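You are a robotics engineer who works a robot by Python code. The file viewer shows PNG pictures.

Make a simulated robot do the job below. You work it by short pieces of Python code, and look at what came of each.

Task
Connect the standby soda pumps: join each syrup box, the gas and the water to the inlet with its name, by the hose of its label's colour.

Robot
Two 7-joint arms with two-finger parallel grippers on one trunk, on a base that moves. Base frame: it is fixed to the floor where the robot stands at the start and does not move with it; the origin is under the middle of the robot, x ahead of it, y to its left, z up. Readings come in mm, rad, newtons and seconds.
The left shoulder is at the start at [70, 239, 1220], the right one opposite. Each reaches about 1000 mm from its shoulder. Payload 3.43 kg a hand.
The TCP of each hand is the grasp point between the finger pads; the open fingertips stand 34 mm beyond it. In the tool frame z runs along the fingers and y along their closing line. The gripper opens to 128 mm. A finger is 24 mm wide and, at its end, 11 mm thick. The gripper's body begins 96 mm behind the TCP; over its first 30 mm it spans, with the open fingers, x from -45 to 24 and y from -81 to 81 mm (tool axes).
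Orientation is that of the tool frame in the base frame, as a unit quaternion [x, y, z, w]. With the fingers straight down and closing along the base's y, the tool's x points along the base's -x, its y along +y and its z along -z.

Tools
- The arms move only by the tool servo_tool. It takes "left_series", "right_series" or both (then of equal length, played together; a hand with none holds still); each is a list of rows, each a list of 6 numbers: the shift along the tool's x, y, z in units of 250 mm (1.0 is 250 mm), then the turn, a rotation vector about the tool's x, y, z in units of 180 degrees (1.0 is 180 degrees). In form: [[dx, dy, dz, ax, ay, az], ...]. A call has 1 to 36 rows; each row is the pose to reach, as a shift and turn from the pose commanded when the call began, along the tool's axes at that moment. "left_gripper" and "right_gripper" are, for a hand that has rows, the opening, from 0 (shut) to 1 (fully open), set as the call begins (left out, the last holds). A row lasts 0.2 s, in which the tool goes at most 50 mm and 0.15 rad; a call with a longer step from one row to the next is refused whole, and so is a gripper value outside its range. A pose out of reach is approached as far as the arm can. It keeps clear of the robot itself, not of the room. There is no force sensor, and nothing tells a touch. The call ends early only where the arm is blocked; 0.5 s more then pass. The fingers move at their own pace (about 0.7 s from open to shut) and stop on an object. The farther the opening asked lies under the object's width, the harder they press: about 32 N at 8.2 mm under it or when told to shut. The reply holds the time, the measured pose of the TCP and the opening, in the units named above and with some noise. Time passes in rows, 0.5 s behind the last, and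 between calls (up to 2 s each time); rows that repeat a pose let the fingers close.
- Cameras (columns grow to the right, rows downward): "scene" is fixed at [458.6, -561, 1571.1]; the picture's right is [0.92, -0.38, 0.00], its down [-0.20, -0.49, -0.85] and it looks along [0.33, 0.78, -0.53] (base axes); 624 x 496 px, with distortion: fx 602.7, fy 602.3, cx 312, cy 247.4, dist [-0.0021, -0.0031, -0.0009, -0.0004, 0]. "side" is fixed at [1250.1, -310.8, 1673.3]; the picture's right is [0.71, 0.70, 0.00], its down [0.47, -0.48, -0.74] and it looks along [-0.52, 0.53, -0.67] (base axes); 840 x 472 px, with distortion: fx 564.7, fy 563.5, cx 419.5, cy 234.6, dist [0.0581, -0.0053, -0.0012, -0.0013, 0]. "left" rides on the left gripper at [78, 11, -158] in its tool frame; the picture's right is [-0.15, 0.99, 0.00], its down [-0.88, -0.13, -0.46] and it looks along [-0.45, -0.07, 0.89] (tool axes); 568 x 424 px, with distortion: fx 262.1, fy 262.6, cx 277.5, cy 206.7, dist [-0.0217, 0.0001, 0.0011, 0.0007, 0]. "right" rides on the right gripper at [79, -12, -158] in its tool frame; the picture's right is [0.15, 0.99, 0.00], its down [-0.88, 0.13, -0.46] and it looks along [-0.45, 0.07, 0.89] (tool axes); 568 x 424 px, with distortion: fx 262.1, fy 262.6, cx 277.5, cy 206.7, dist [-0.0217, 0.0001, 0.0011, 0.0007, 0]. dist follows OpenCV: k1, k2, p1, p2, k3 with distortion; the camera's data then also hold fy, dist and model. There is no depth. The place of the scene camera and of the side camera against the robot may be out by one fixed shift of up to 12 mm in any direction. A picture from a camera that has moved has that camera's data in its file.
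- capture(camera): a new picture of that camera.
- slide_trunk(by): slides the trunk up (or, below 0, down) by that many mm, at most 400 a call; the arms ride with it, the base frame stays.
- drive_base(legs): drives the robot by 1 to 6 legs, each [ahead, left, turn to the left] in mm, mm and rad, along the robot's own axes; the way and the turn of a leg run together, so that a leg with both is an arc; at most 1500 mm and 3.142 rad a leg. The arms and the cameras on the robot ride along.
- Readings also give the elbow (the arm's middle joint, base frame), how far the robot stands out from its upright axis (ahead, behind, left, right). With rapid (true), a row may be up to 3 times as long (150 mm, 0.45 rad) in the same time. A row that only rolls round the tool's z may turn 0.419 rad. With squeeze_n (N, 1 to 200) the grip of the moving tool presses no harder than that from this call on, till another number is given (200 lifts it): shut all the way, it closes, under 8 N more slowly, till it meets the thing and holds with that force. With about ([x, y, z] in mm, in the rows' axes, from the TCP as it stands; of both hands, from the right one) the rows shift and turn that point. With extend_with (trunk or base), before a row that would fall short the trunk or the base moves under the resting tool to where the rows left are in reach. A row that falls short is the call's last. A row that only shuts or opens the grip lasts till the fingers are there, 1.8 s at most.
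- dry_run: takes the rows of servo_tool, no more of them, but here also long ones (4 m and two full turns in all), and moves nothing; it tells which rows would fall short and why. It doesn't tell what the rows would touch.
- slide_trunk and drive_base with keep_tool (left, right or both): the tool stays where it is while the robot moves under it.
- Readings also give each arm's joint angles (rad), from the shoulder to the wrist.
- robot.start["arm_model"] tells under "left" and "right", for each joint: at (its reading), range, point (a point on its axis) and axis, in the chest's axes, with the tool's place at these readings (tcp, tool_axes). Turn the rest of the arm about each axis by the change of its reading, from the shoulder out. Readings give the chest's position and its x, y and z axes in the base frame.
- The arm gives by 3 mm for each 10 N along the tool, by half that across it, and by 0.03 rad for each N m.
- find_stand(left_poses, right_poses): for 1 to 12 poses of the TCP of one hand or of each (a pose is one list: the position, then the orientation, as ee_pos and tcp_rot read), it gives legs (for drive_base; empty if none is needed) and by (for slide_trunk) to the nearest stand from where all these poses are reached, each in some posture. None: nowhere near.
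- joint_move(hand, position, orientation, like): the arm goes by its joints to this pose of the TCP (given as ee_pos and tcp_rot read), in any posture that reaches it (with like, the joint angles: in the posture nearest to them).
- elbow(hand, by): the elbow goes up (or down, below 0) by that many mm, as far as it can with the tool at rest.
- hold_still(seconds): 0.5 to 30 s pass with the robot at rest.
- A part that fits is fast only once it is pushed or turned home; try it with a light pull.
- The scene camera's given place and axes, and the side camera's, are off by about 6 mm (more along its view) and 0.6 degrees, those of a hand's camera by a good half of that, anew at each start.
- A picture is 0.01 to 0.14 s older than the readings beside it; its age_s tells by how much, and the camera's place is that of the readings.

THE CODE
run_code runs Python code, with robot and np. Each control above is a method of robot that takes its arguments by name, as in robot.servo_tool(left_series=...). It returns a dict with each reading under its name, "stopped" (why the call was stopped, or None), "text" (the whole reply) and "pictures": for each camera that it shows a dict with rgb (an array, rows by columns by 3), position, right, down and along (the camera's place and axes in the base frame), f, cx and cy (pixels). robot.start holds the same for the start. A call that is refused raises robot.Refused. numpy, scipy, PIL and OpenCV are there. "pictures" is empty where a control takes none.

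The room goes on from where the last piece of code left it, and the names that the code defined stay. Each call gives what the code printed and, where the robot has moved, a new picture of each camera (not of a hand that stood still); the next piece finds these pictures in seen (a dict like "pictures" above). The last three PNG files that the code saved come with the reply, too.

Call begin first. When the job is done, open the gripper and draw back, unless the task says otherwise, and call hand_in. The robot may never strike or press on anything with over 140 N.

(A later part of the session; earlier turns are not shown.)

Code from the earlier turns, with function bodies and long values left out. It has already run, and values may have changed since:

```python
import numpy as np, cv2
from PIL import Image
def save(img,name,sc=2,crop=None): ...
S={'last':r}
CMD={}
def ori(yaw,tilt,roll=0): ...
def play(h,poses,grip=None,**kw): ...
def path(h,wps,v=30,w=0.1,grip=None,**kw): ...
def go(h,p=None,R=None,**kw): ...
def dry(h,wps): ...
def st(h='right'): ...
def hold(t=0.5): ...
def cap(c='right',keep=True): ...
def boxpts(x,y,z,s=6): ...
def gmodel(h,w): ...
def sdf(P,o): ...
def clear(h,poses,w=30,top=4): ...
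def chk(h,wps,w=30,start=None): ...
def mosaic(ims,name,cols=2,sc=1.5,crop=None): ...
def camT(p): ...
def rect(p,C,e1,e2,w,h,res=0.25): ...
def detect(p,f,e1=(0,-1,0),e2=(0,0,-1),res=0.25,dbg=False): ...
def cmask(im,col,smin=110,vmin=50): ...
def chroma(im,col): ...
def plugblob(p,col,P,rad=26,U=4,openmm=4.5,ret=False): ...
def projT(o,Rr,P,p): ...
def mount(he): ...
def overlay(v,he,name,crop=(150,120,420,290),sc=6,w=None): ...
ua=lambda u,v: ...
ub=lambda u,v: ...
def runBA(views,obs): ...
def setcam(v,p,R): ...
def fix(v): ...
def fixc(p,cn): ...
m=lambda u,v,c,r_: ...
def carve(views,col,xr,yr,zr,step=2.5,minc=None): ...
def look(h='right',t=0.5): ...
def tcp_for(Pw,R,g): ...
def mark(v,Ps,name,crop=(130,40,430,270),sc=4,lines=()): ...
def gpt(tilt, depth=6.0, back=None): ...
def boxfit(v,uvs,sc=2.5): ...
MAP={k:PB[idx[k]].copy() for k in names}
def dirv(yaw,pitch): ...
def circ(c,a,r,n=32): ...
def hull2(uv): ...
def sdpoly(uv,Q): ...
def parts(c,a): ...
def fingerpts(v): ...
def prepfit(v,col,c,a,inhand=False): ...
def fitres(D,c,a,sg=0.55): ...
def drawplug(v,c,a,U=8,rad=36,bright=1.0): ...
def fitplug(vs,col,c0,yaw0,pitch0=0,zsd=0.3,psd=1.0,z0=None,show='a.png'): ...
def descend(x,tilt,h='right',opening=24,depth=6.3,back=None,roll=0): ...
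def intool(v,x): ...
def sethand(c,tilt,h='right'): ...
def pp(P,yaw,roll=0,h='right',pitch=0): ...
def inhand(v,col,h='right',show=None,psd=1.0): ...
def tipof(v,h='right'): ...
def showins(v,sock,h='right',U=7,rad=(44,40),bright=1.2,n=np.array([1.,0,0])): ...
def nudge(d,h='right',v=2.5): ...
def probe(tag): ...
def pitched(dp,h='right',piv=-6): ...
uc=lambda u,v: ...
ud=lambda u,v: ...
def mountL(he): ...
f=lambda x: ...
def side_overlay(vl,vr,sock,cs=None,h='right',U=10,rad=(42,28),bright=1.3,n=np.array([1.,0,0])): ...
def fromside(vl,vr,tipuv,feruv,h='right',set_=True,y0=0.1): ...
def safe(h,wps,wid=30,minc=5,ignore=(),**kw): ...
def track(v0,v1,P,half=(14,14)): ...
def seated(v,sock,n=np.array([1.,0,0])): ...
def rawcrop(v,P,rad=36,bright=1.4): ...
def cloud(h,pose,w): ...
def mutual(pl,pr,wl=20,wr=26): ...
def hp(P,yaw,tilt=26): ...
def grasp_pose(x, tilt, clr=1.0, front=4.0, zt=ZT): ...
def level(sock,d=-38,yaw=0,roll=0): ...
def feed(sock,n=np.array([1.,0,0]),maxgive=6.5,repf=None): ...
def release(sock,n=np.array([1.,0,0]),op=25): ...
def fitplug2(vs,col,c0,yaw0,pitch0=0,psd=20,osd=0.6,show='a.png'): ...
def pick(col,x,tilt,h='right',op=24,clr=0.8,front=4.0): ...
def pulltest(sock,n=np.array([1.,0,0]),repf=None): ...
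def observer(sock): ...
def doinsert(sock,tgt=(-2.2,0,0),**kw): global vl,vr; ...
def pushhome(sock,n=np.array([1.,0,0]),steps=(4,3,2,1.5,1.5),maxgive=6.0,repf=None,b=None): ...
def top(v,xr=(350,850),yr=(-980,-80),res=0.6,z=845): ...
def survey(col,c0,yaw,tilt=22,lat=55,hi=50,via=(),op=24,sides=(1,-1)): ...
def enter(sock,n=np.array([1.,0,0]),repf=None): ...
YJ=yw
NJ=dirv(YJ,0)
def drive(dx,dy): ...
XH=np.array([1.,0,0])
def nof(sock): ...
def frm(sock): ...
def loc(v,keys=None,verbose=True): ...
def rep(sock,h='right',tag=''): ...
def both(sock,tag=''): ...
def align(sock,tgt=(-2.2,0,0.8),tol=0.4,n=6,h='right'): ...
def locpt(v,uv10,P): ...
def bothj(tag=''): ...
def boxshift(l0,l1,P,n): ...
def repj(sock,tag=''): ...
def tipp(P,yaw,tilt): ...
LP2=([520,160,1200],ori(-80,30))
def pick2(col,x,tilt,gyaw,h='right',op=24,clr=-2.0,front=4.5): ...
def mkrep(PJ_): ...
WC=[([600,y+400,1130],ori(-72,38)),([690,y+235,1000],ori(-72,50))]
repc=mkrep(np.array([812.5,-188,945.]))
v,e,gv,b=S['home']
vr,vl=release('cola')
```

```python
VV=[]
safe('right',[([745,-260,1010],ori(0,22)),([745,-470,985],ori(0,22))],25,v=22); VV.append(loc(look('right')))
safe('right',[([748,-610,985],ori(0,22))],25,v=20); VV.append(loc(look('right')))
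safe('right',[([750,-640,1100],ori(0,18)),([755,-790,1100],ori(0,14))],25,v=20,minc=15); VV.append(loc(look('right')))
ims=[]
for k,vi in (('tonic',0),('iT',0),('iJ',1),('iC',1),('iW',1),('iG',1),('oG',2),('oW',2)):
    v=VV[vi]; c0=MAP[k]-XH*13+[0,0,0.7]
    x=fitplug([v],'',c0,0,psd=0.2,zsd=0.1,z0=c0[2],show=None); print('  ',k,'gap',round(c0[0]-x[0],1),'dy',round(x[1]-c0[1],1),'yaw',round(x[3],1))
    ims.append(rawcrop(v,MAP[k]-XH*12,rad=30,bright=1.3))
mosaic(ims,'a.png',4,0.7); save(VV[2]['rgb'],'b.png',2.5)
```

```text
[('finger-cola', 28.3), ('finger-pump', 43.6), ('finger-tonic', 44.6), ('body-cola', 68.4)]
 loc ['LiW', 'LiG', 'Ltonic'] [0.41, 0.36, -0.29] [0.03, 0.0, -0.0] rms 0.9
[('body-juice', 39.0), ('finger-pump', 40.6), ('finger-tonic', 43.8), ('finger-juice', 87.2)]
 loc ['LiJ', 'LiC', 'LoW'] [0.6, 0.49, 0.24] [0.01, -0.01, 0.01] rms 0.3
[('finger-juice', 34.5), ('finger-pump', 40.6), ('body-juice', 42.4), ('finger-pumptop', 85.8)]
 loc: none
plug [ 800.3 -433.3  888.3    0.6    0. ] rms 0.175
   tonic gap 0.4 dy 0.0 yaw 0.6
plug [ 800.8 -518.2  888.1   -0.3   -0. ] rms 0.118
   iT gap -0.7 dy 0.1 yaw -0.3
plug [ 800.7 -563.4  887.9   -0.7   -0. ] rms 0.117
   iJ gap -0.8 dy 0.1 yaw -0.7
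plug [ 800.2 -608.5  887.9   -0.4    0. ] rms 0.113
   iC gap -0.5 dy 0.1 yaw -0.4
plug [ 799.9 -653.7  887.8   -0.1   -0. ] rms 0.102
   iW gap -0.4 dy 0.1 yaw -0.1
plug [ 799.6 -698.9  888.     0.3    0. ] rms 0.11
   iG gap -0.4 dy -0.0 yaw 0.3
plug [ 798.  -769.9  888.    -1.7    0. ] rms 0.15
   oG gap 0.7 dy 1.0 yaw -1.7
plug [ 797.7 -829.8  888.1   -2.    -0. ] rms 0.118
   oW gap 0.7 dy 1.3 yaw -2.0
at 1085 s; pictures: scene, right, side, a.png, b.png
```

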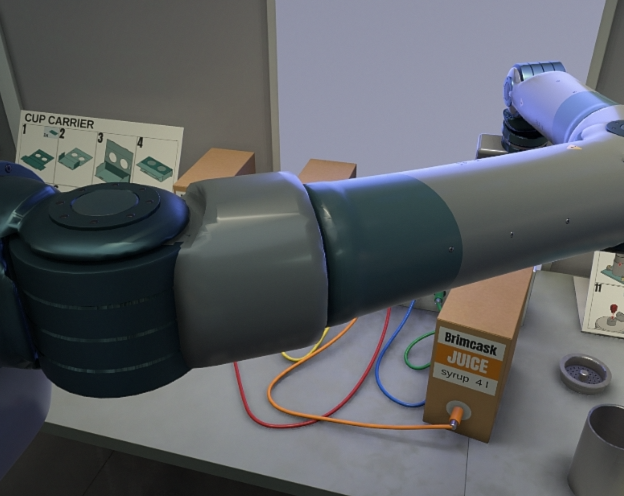

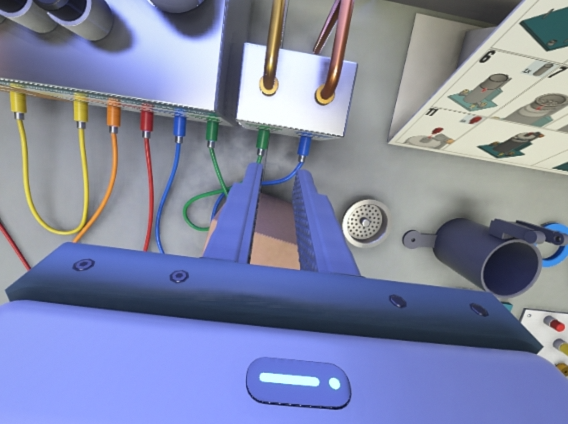

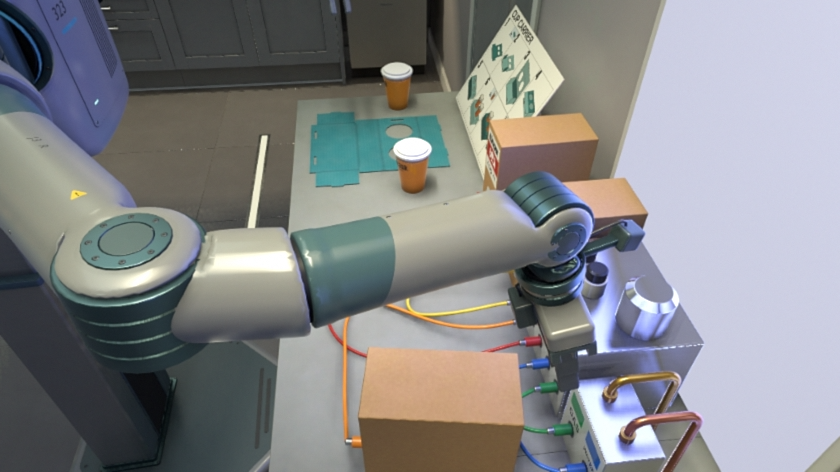

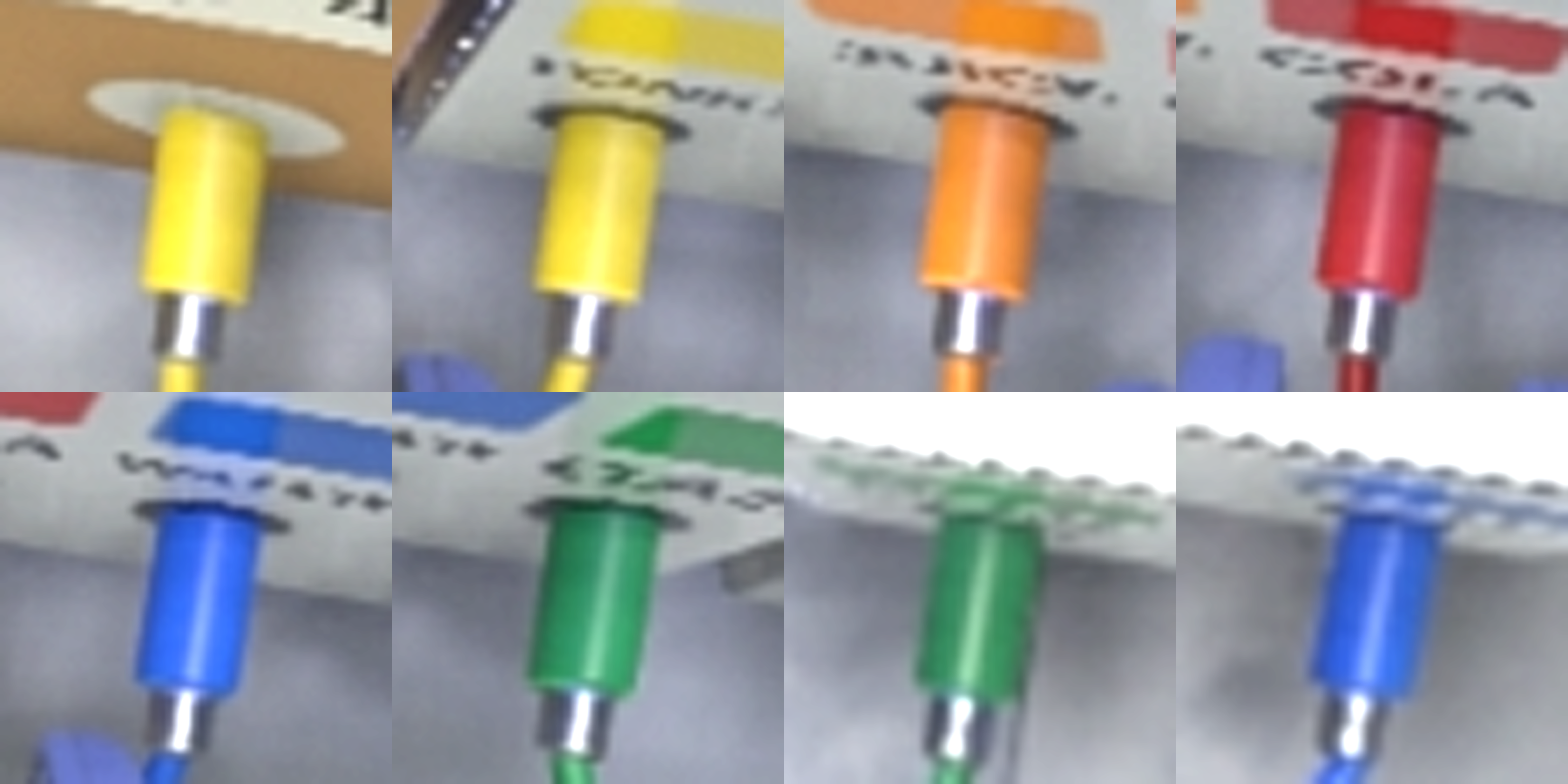

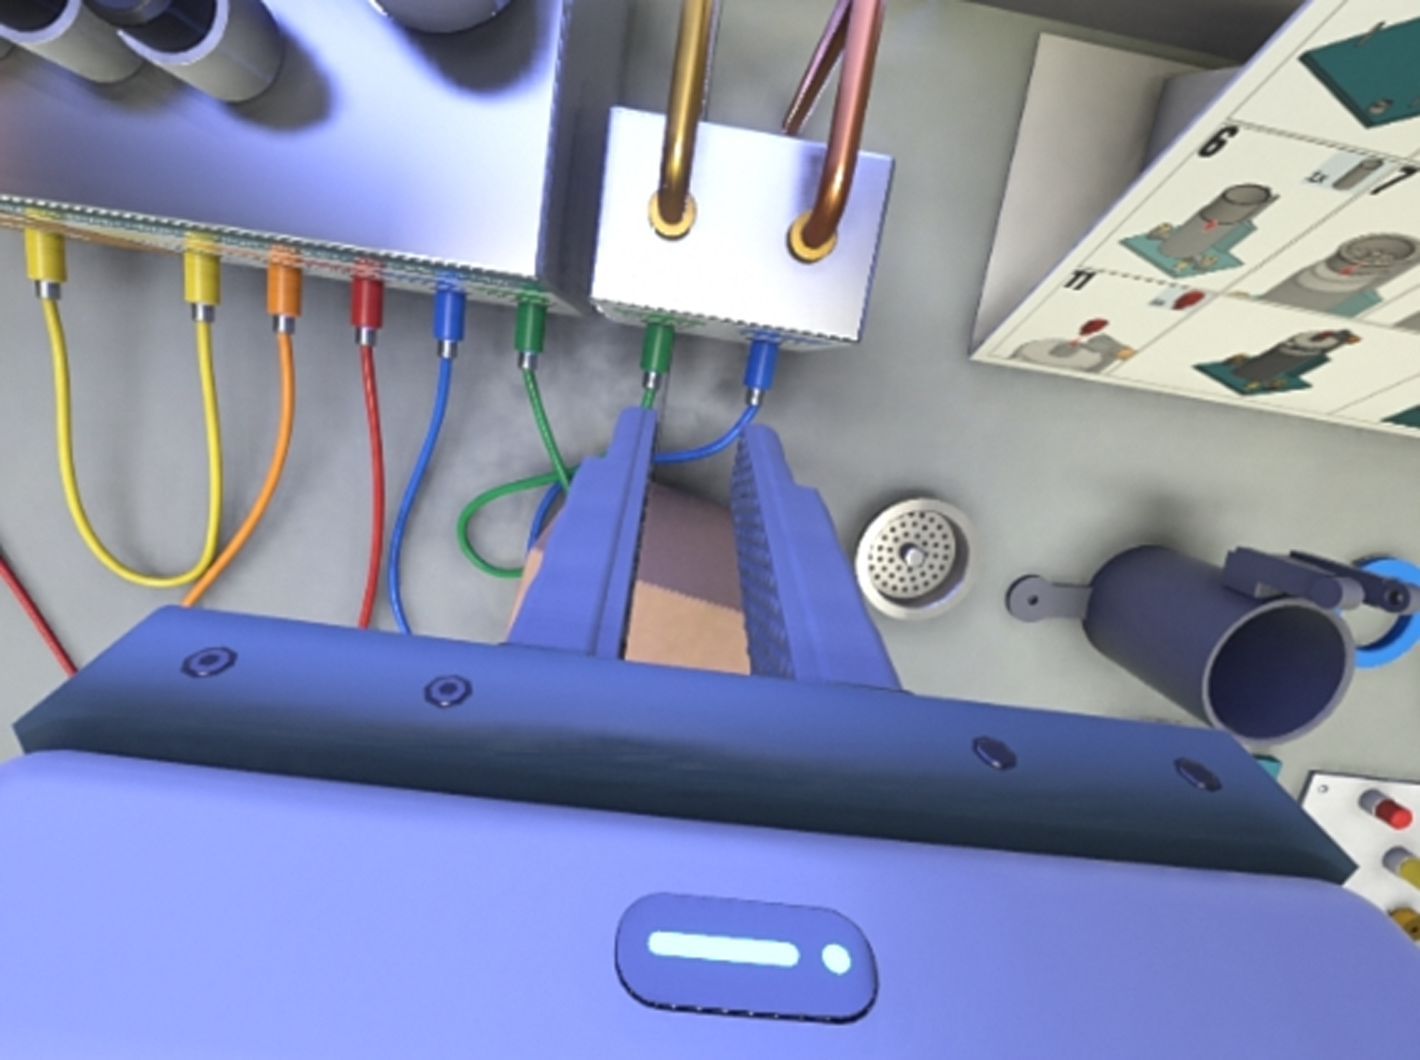

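```python
v=VV[2]
for k in ('iT','iJ','iC','iW','iG','oG','oW'):
    c0=MAP[k]-XH*13+[0,0,0.7]; x=fitplug([v],'',c0,0,psd=0.2,zsd=0.1,z0=c0[2],show=None); print('  ',k,'gap',round(c0[0]-x[0],1))
safe('right',[([700,-780,1150],ori(-5,8)),([640,-760,1190],ori(-10.3,0))],25,v=20,minc=15); B2=look('right')
safe('right',[([520,-745,1150],ori(YJ,6)),([470,-745,1090],ori(YJ,10)),([468,-745,1000],ori(YJ,14))],25,v=18,minc=15)
vj=loc(look('right'),keys=('Ljuice',)); c0=MAP['juice']-NJ*13
x=fitplug([vj],'',c0,YJ,psd=0.2,zsd=0.1,z0=c0[2],show=None); print('juice gap',round((c0-x[:3])@NJ,1))
Image.fromarray(rawcrop(vj,c0,rad=32,bright=1.3)).save('a.png'); save(B2['rgb'],'b.png',2.5)
```

```text
plug [ 800.7 -517.8  888.1    1.1   -0. ] rms 0.147
   iT gap -0.6
plug [ 800.2 -562.4  887.9   -0.    -0. ] rms 0.136
   iJ gap -0.2
plug [ 799.5 -607.6  887.9   -0.     0. ] rms 0.119
   iC gap 0.2
plug [ 799.1 -652.9  887.8    0.3    0. ] rms 0.138
   iW gap 0.4
plug [ 799.5 -698.1  888.    -0.1    0. ] rms 0.151
   iG gap -0.4
plug [ 798.  -769.9  888.    -1.7    0. ] rms 0.15
   oG gap 0.7
plug [ 797.7 -829.8  888.1   -2.    -0. ] rms 0.118
   oW gap 0.7
[('finger-juice', 36.3), ('finger-pump', 95.7), ('finger-pipes', 101.1), ('finger-tank', 111.9)]
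[('finger-juice', 27.4), ('body-juice', 70.2), ('cam-juice', 110.8), ('finger-table', 121.9)]
 loc: none
plug [ 501.5 -752.   888.2  -10.1    0. ] rms 0.161
juice gap -0.1
at 1095 s; pictures: scene, right, side, a.png, b.png
```

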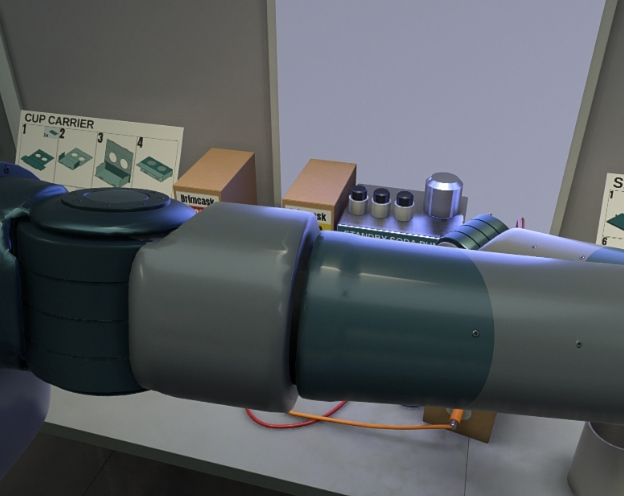

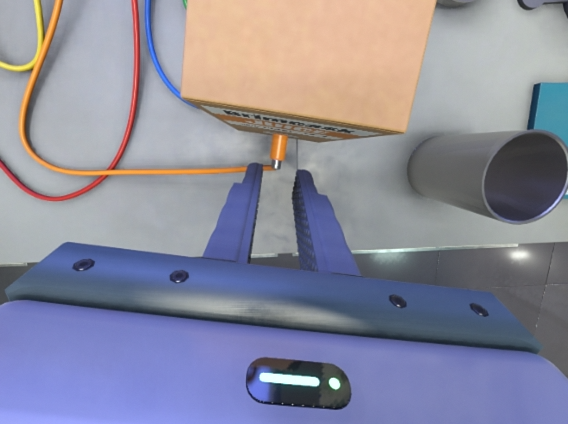

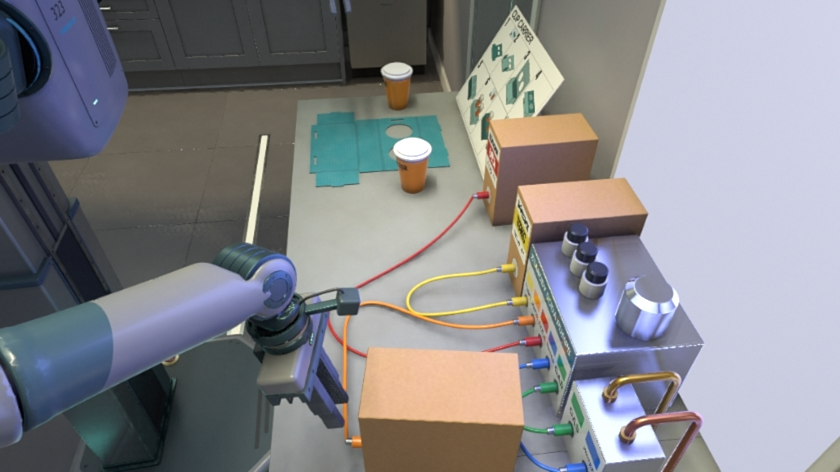

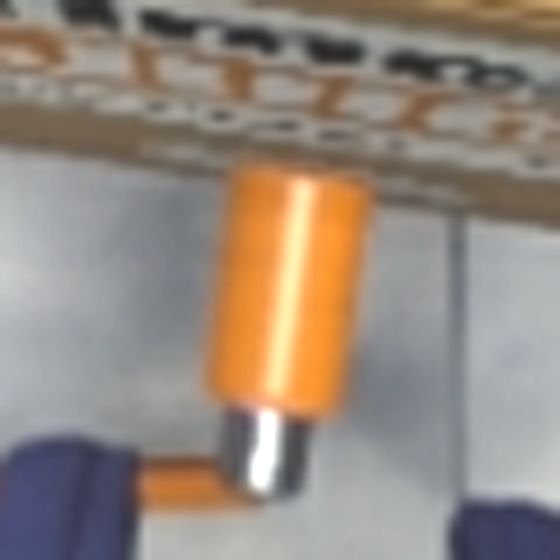

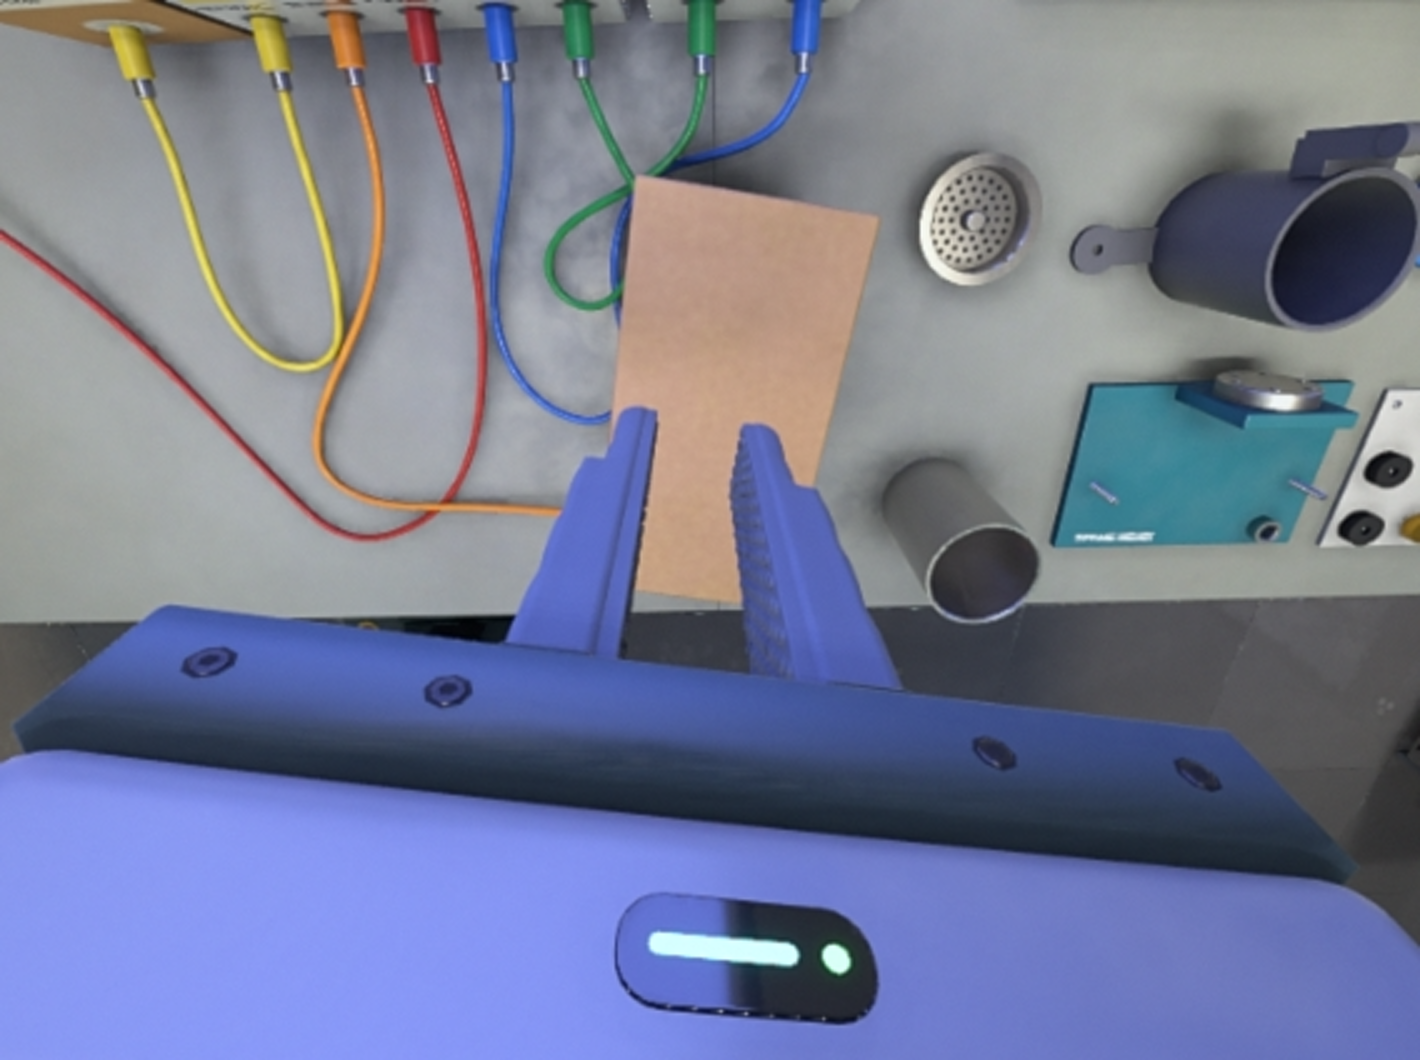

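```python
safe('right',[([468,-745,1090],ori(YJ,10)),([500,-720,1230],ori(0,0))],25,v=20,minc=15)
play('right',[CMD['right']]*4,grip=1.0); play('left',[CMD['left']]*4,grip=1.0)
drive(-80,0); drive(0,200); hold(3)
st('right'); st('left')
sc=cap('scene'); sd=cap('side')
P0=robot.start['pictures']
mosaic([P0['scene']['rgb'],sc['rgb']],'a.png',2,1.4); mosaic([P0['side']['rgb'],sd['rgb']],'b.png',2,1.1)
```

```text
[('finger-juice', 27.7), ('body-juice', 81.3), ('cam-juice', 124.8), ('finger-canister', 136.7)]
None
base [ -62.  -274.2    0. ] 1.5277791676534775
None
base [-63.6 -69.    0. ] 1.6996665061927274
right pos [ 419.5 -513.6 1231. ] err [0. 0. 0.] rerr [0.0, 0.0, 0.0] w 128.1 q [1.609, 1.33, -1.307, 2.037, -1.426, 1.831, 0.756] elb [ 158.5 -711.4 1376.4] t 1111.6
left pos [ 437.4  367.1 1200.9] err [0.1 0.1 0. ] rerr [0.0, 0.0, 0.0] w 128.2 q [1.698, 1.396, -1.597, 1.845, -1.091, 1.365, -0.998] elb [  96.1  590.5 1378.4] t 1111.6
at 1112 s; pictures: scene, right, left, side, a.png, b.png
```

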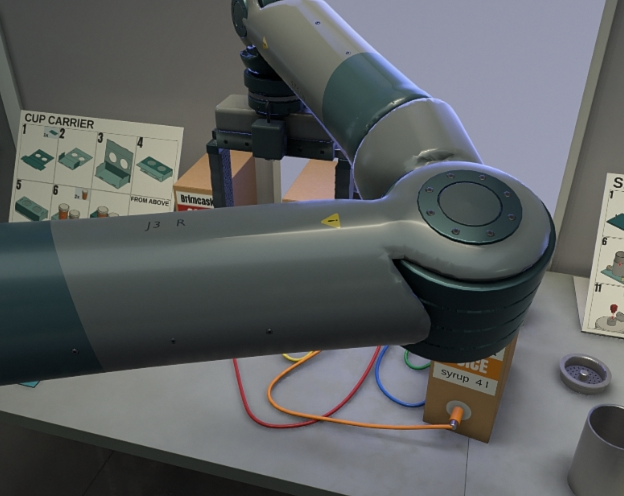

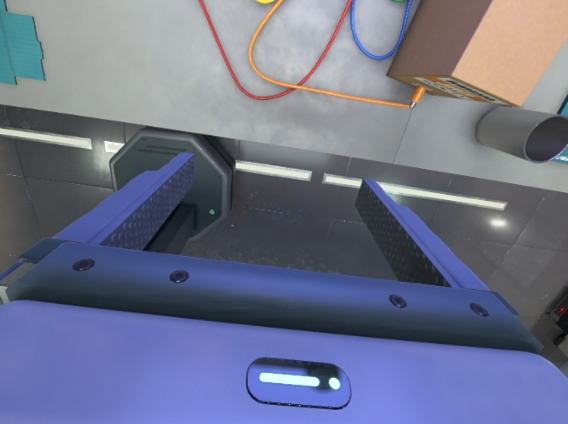

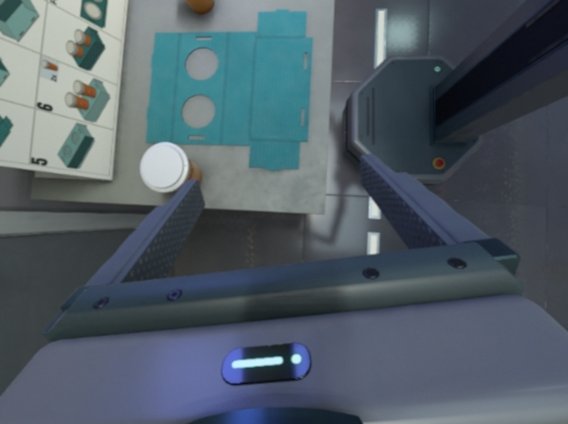

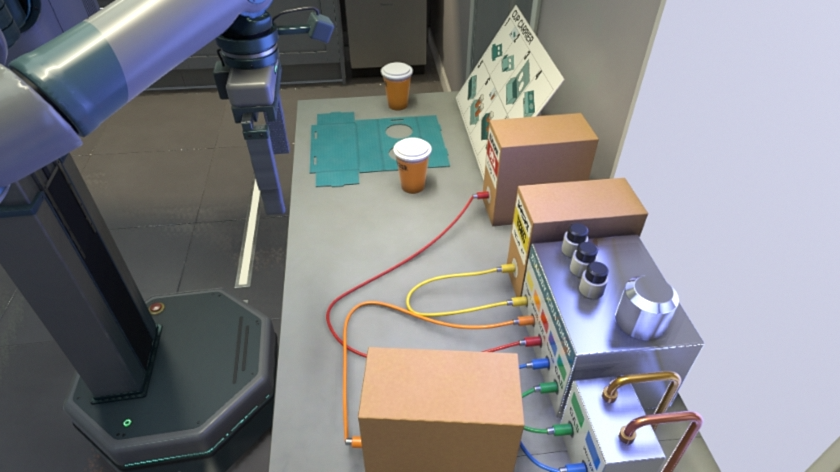

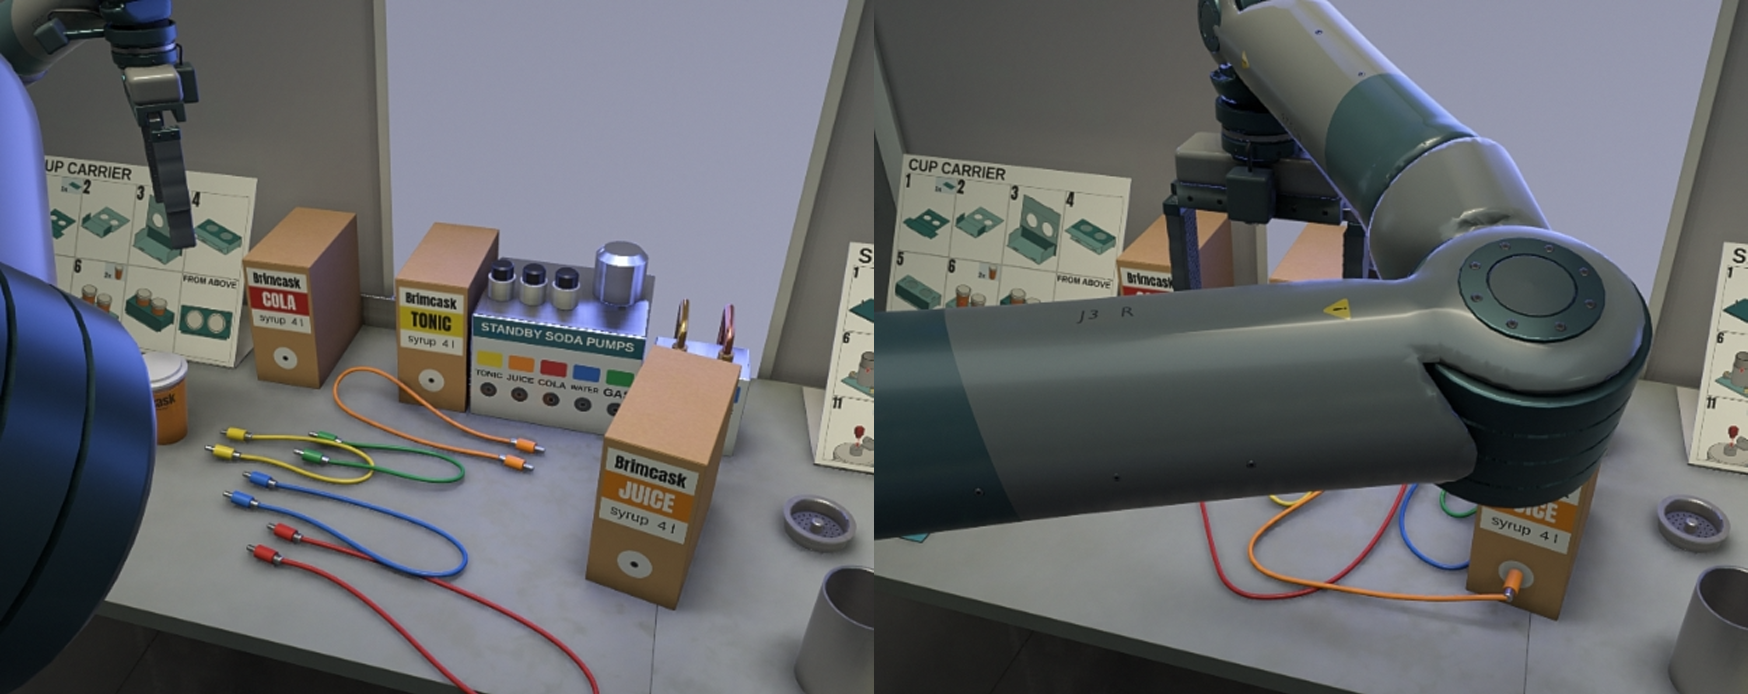

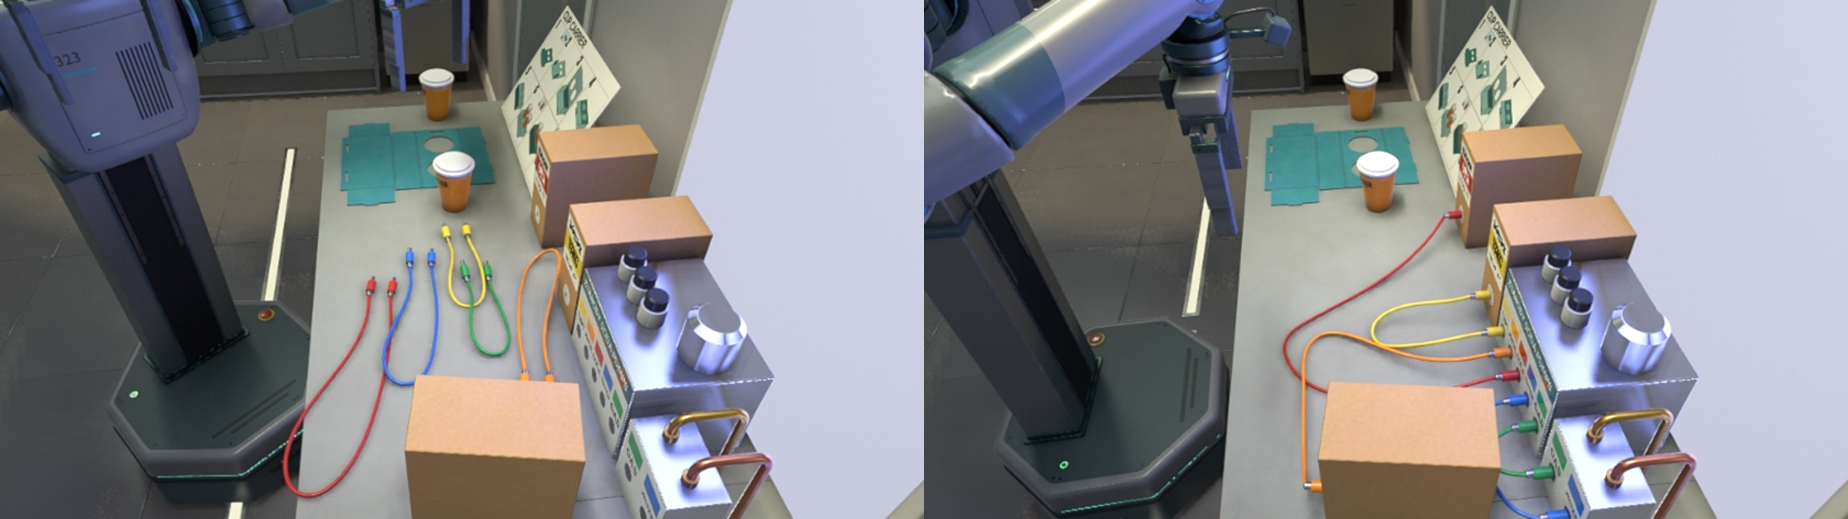

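Request:
hand_in()

```text
Handed in.
```

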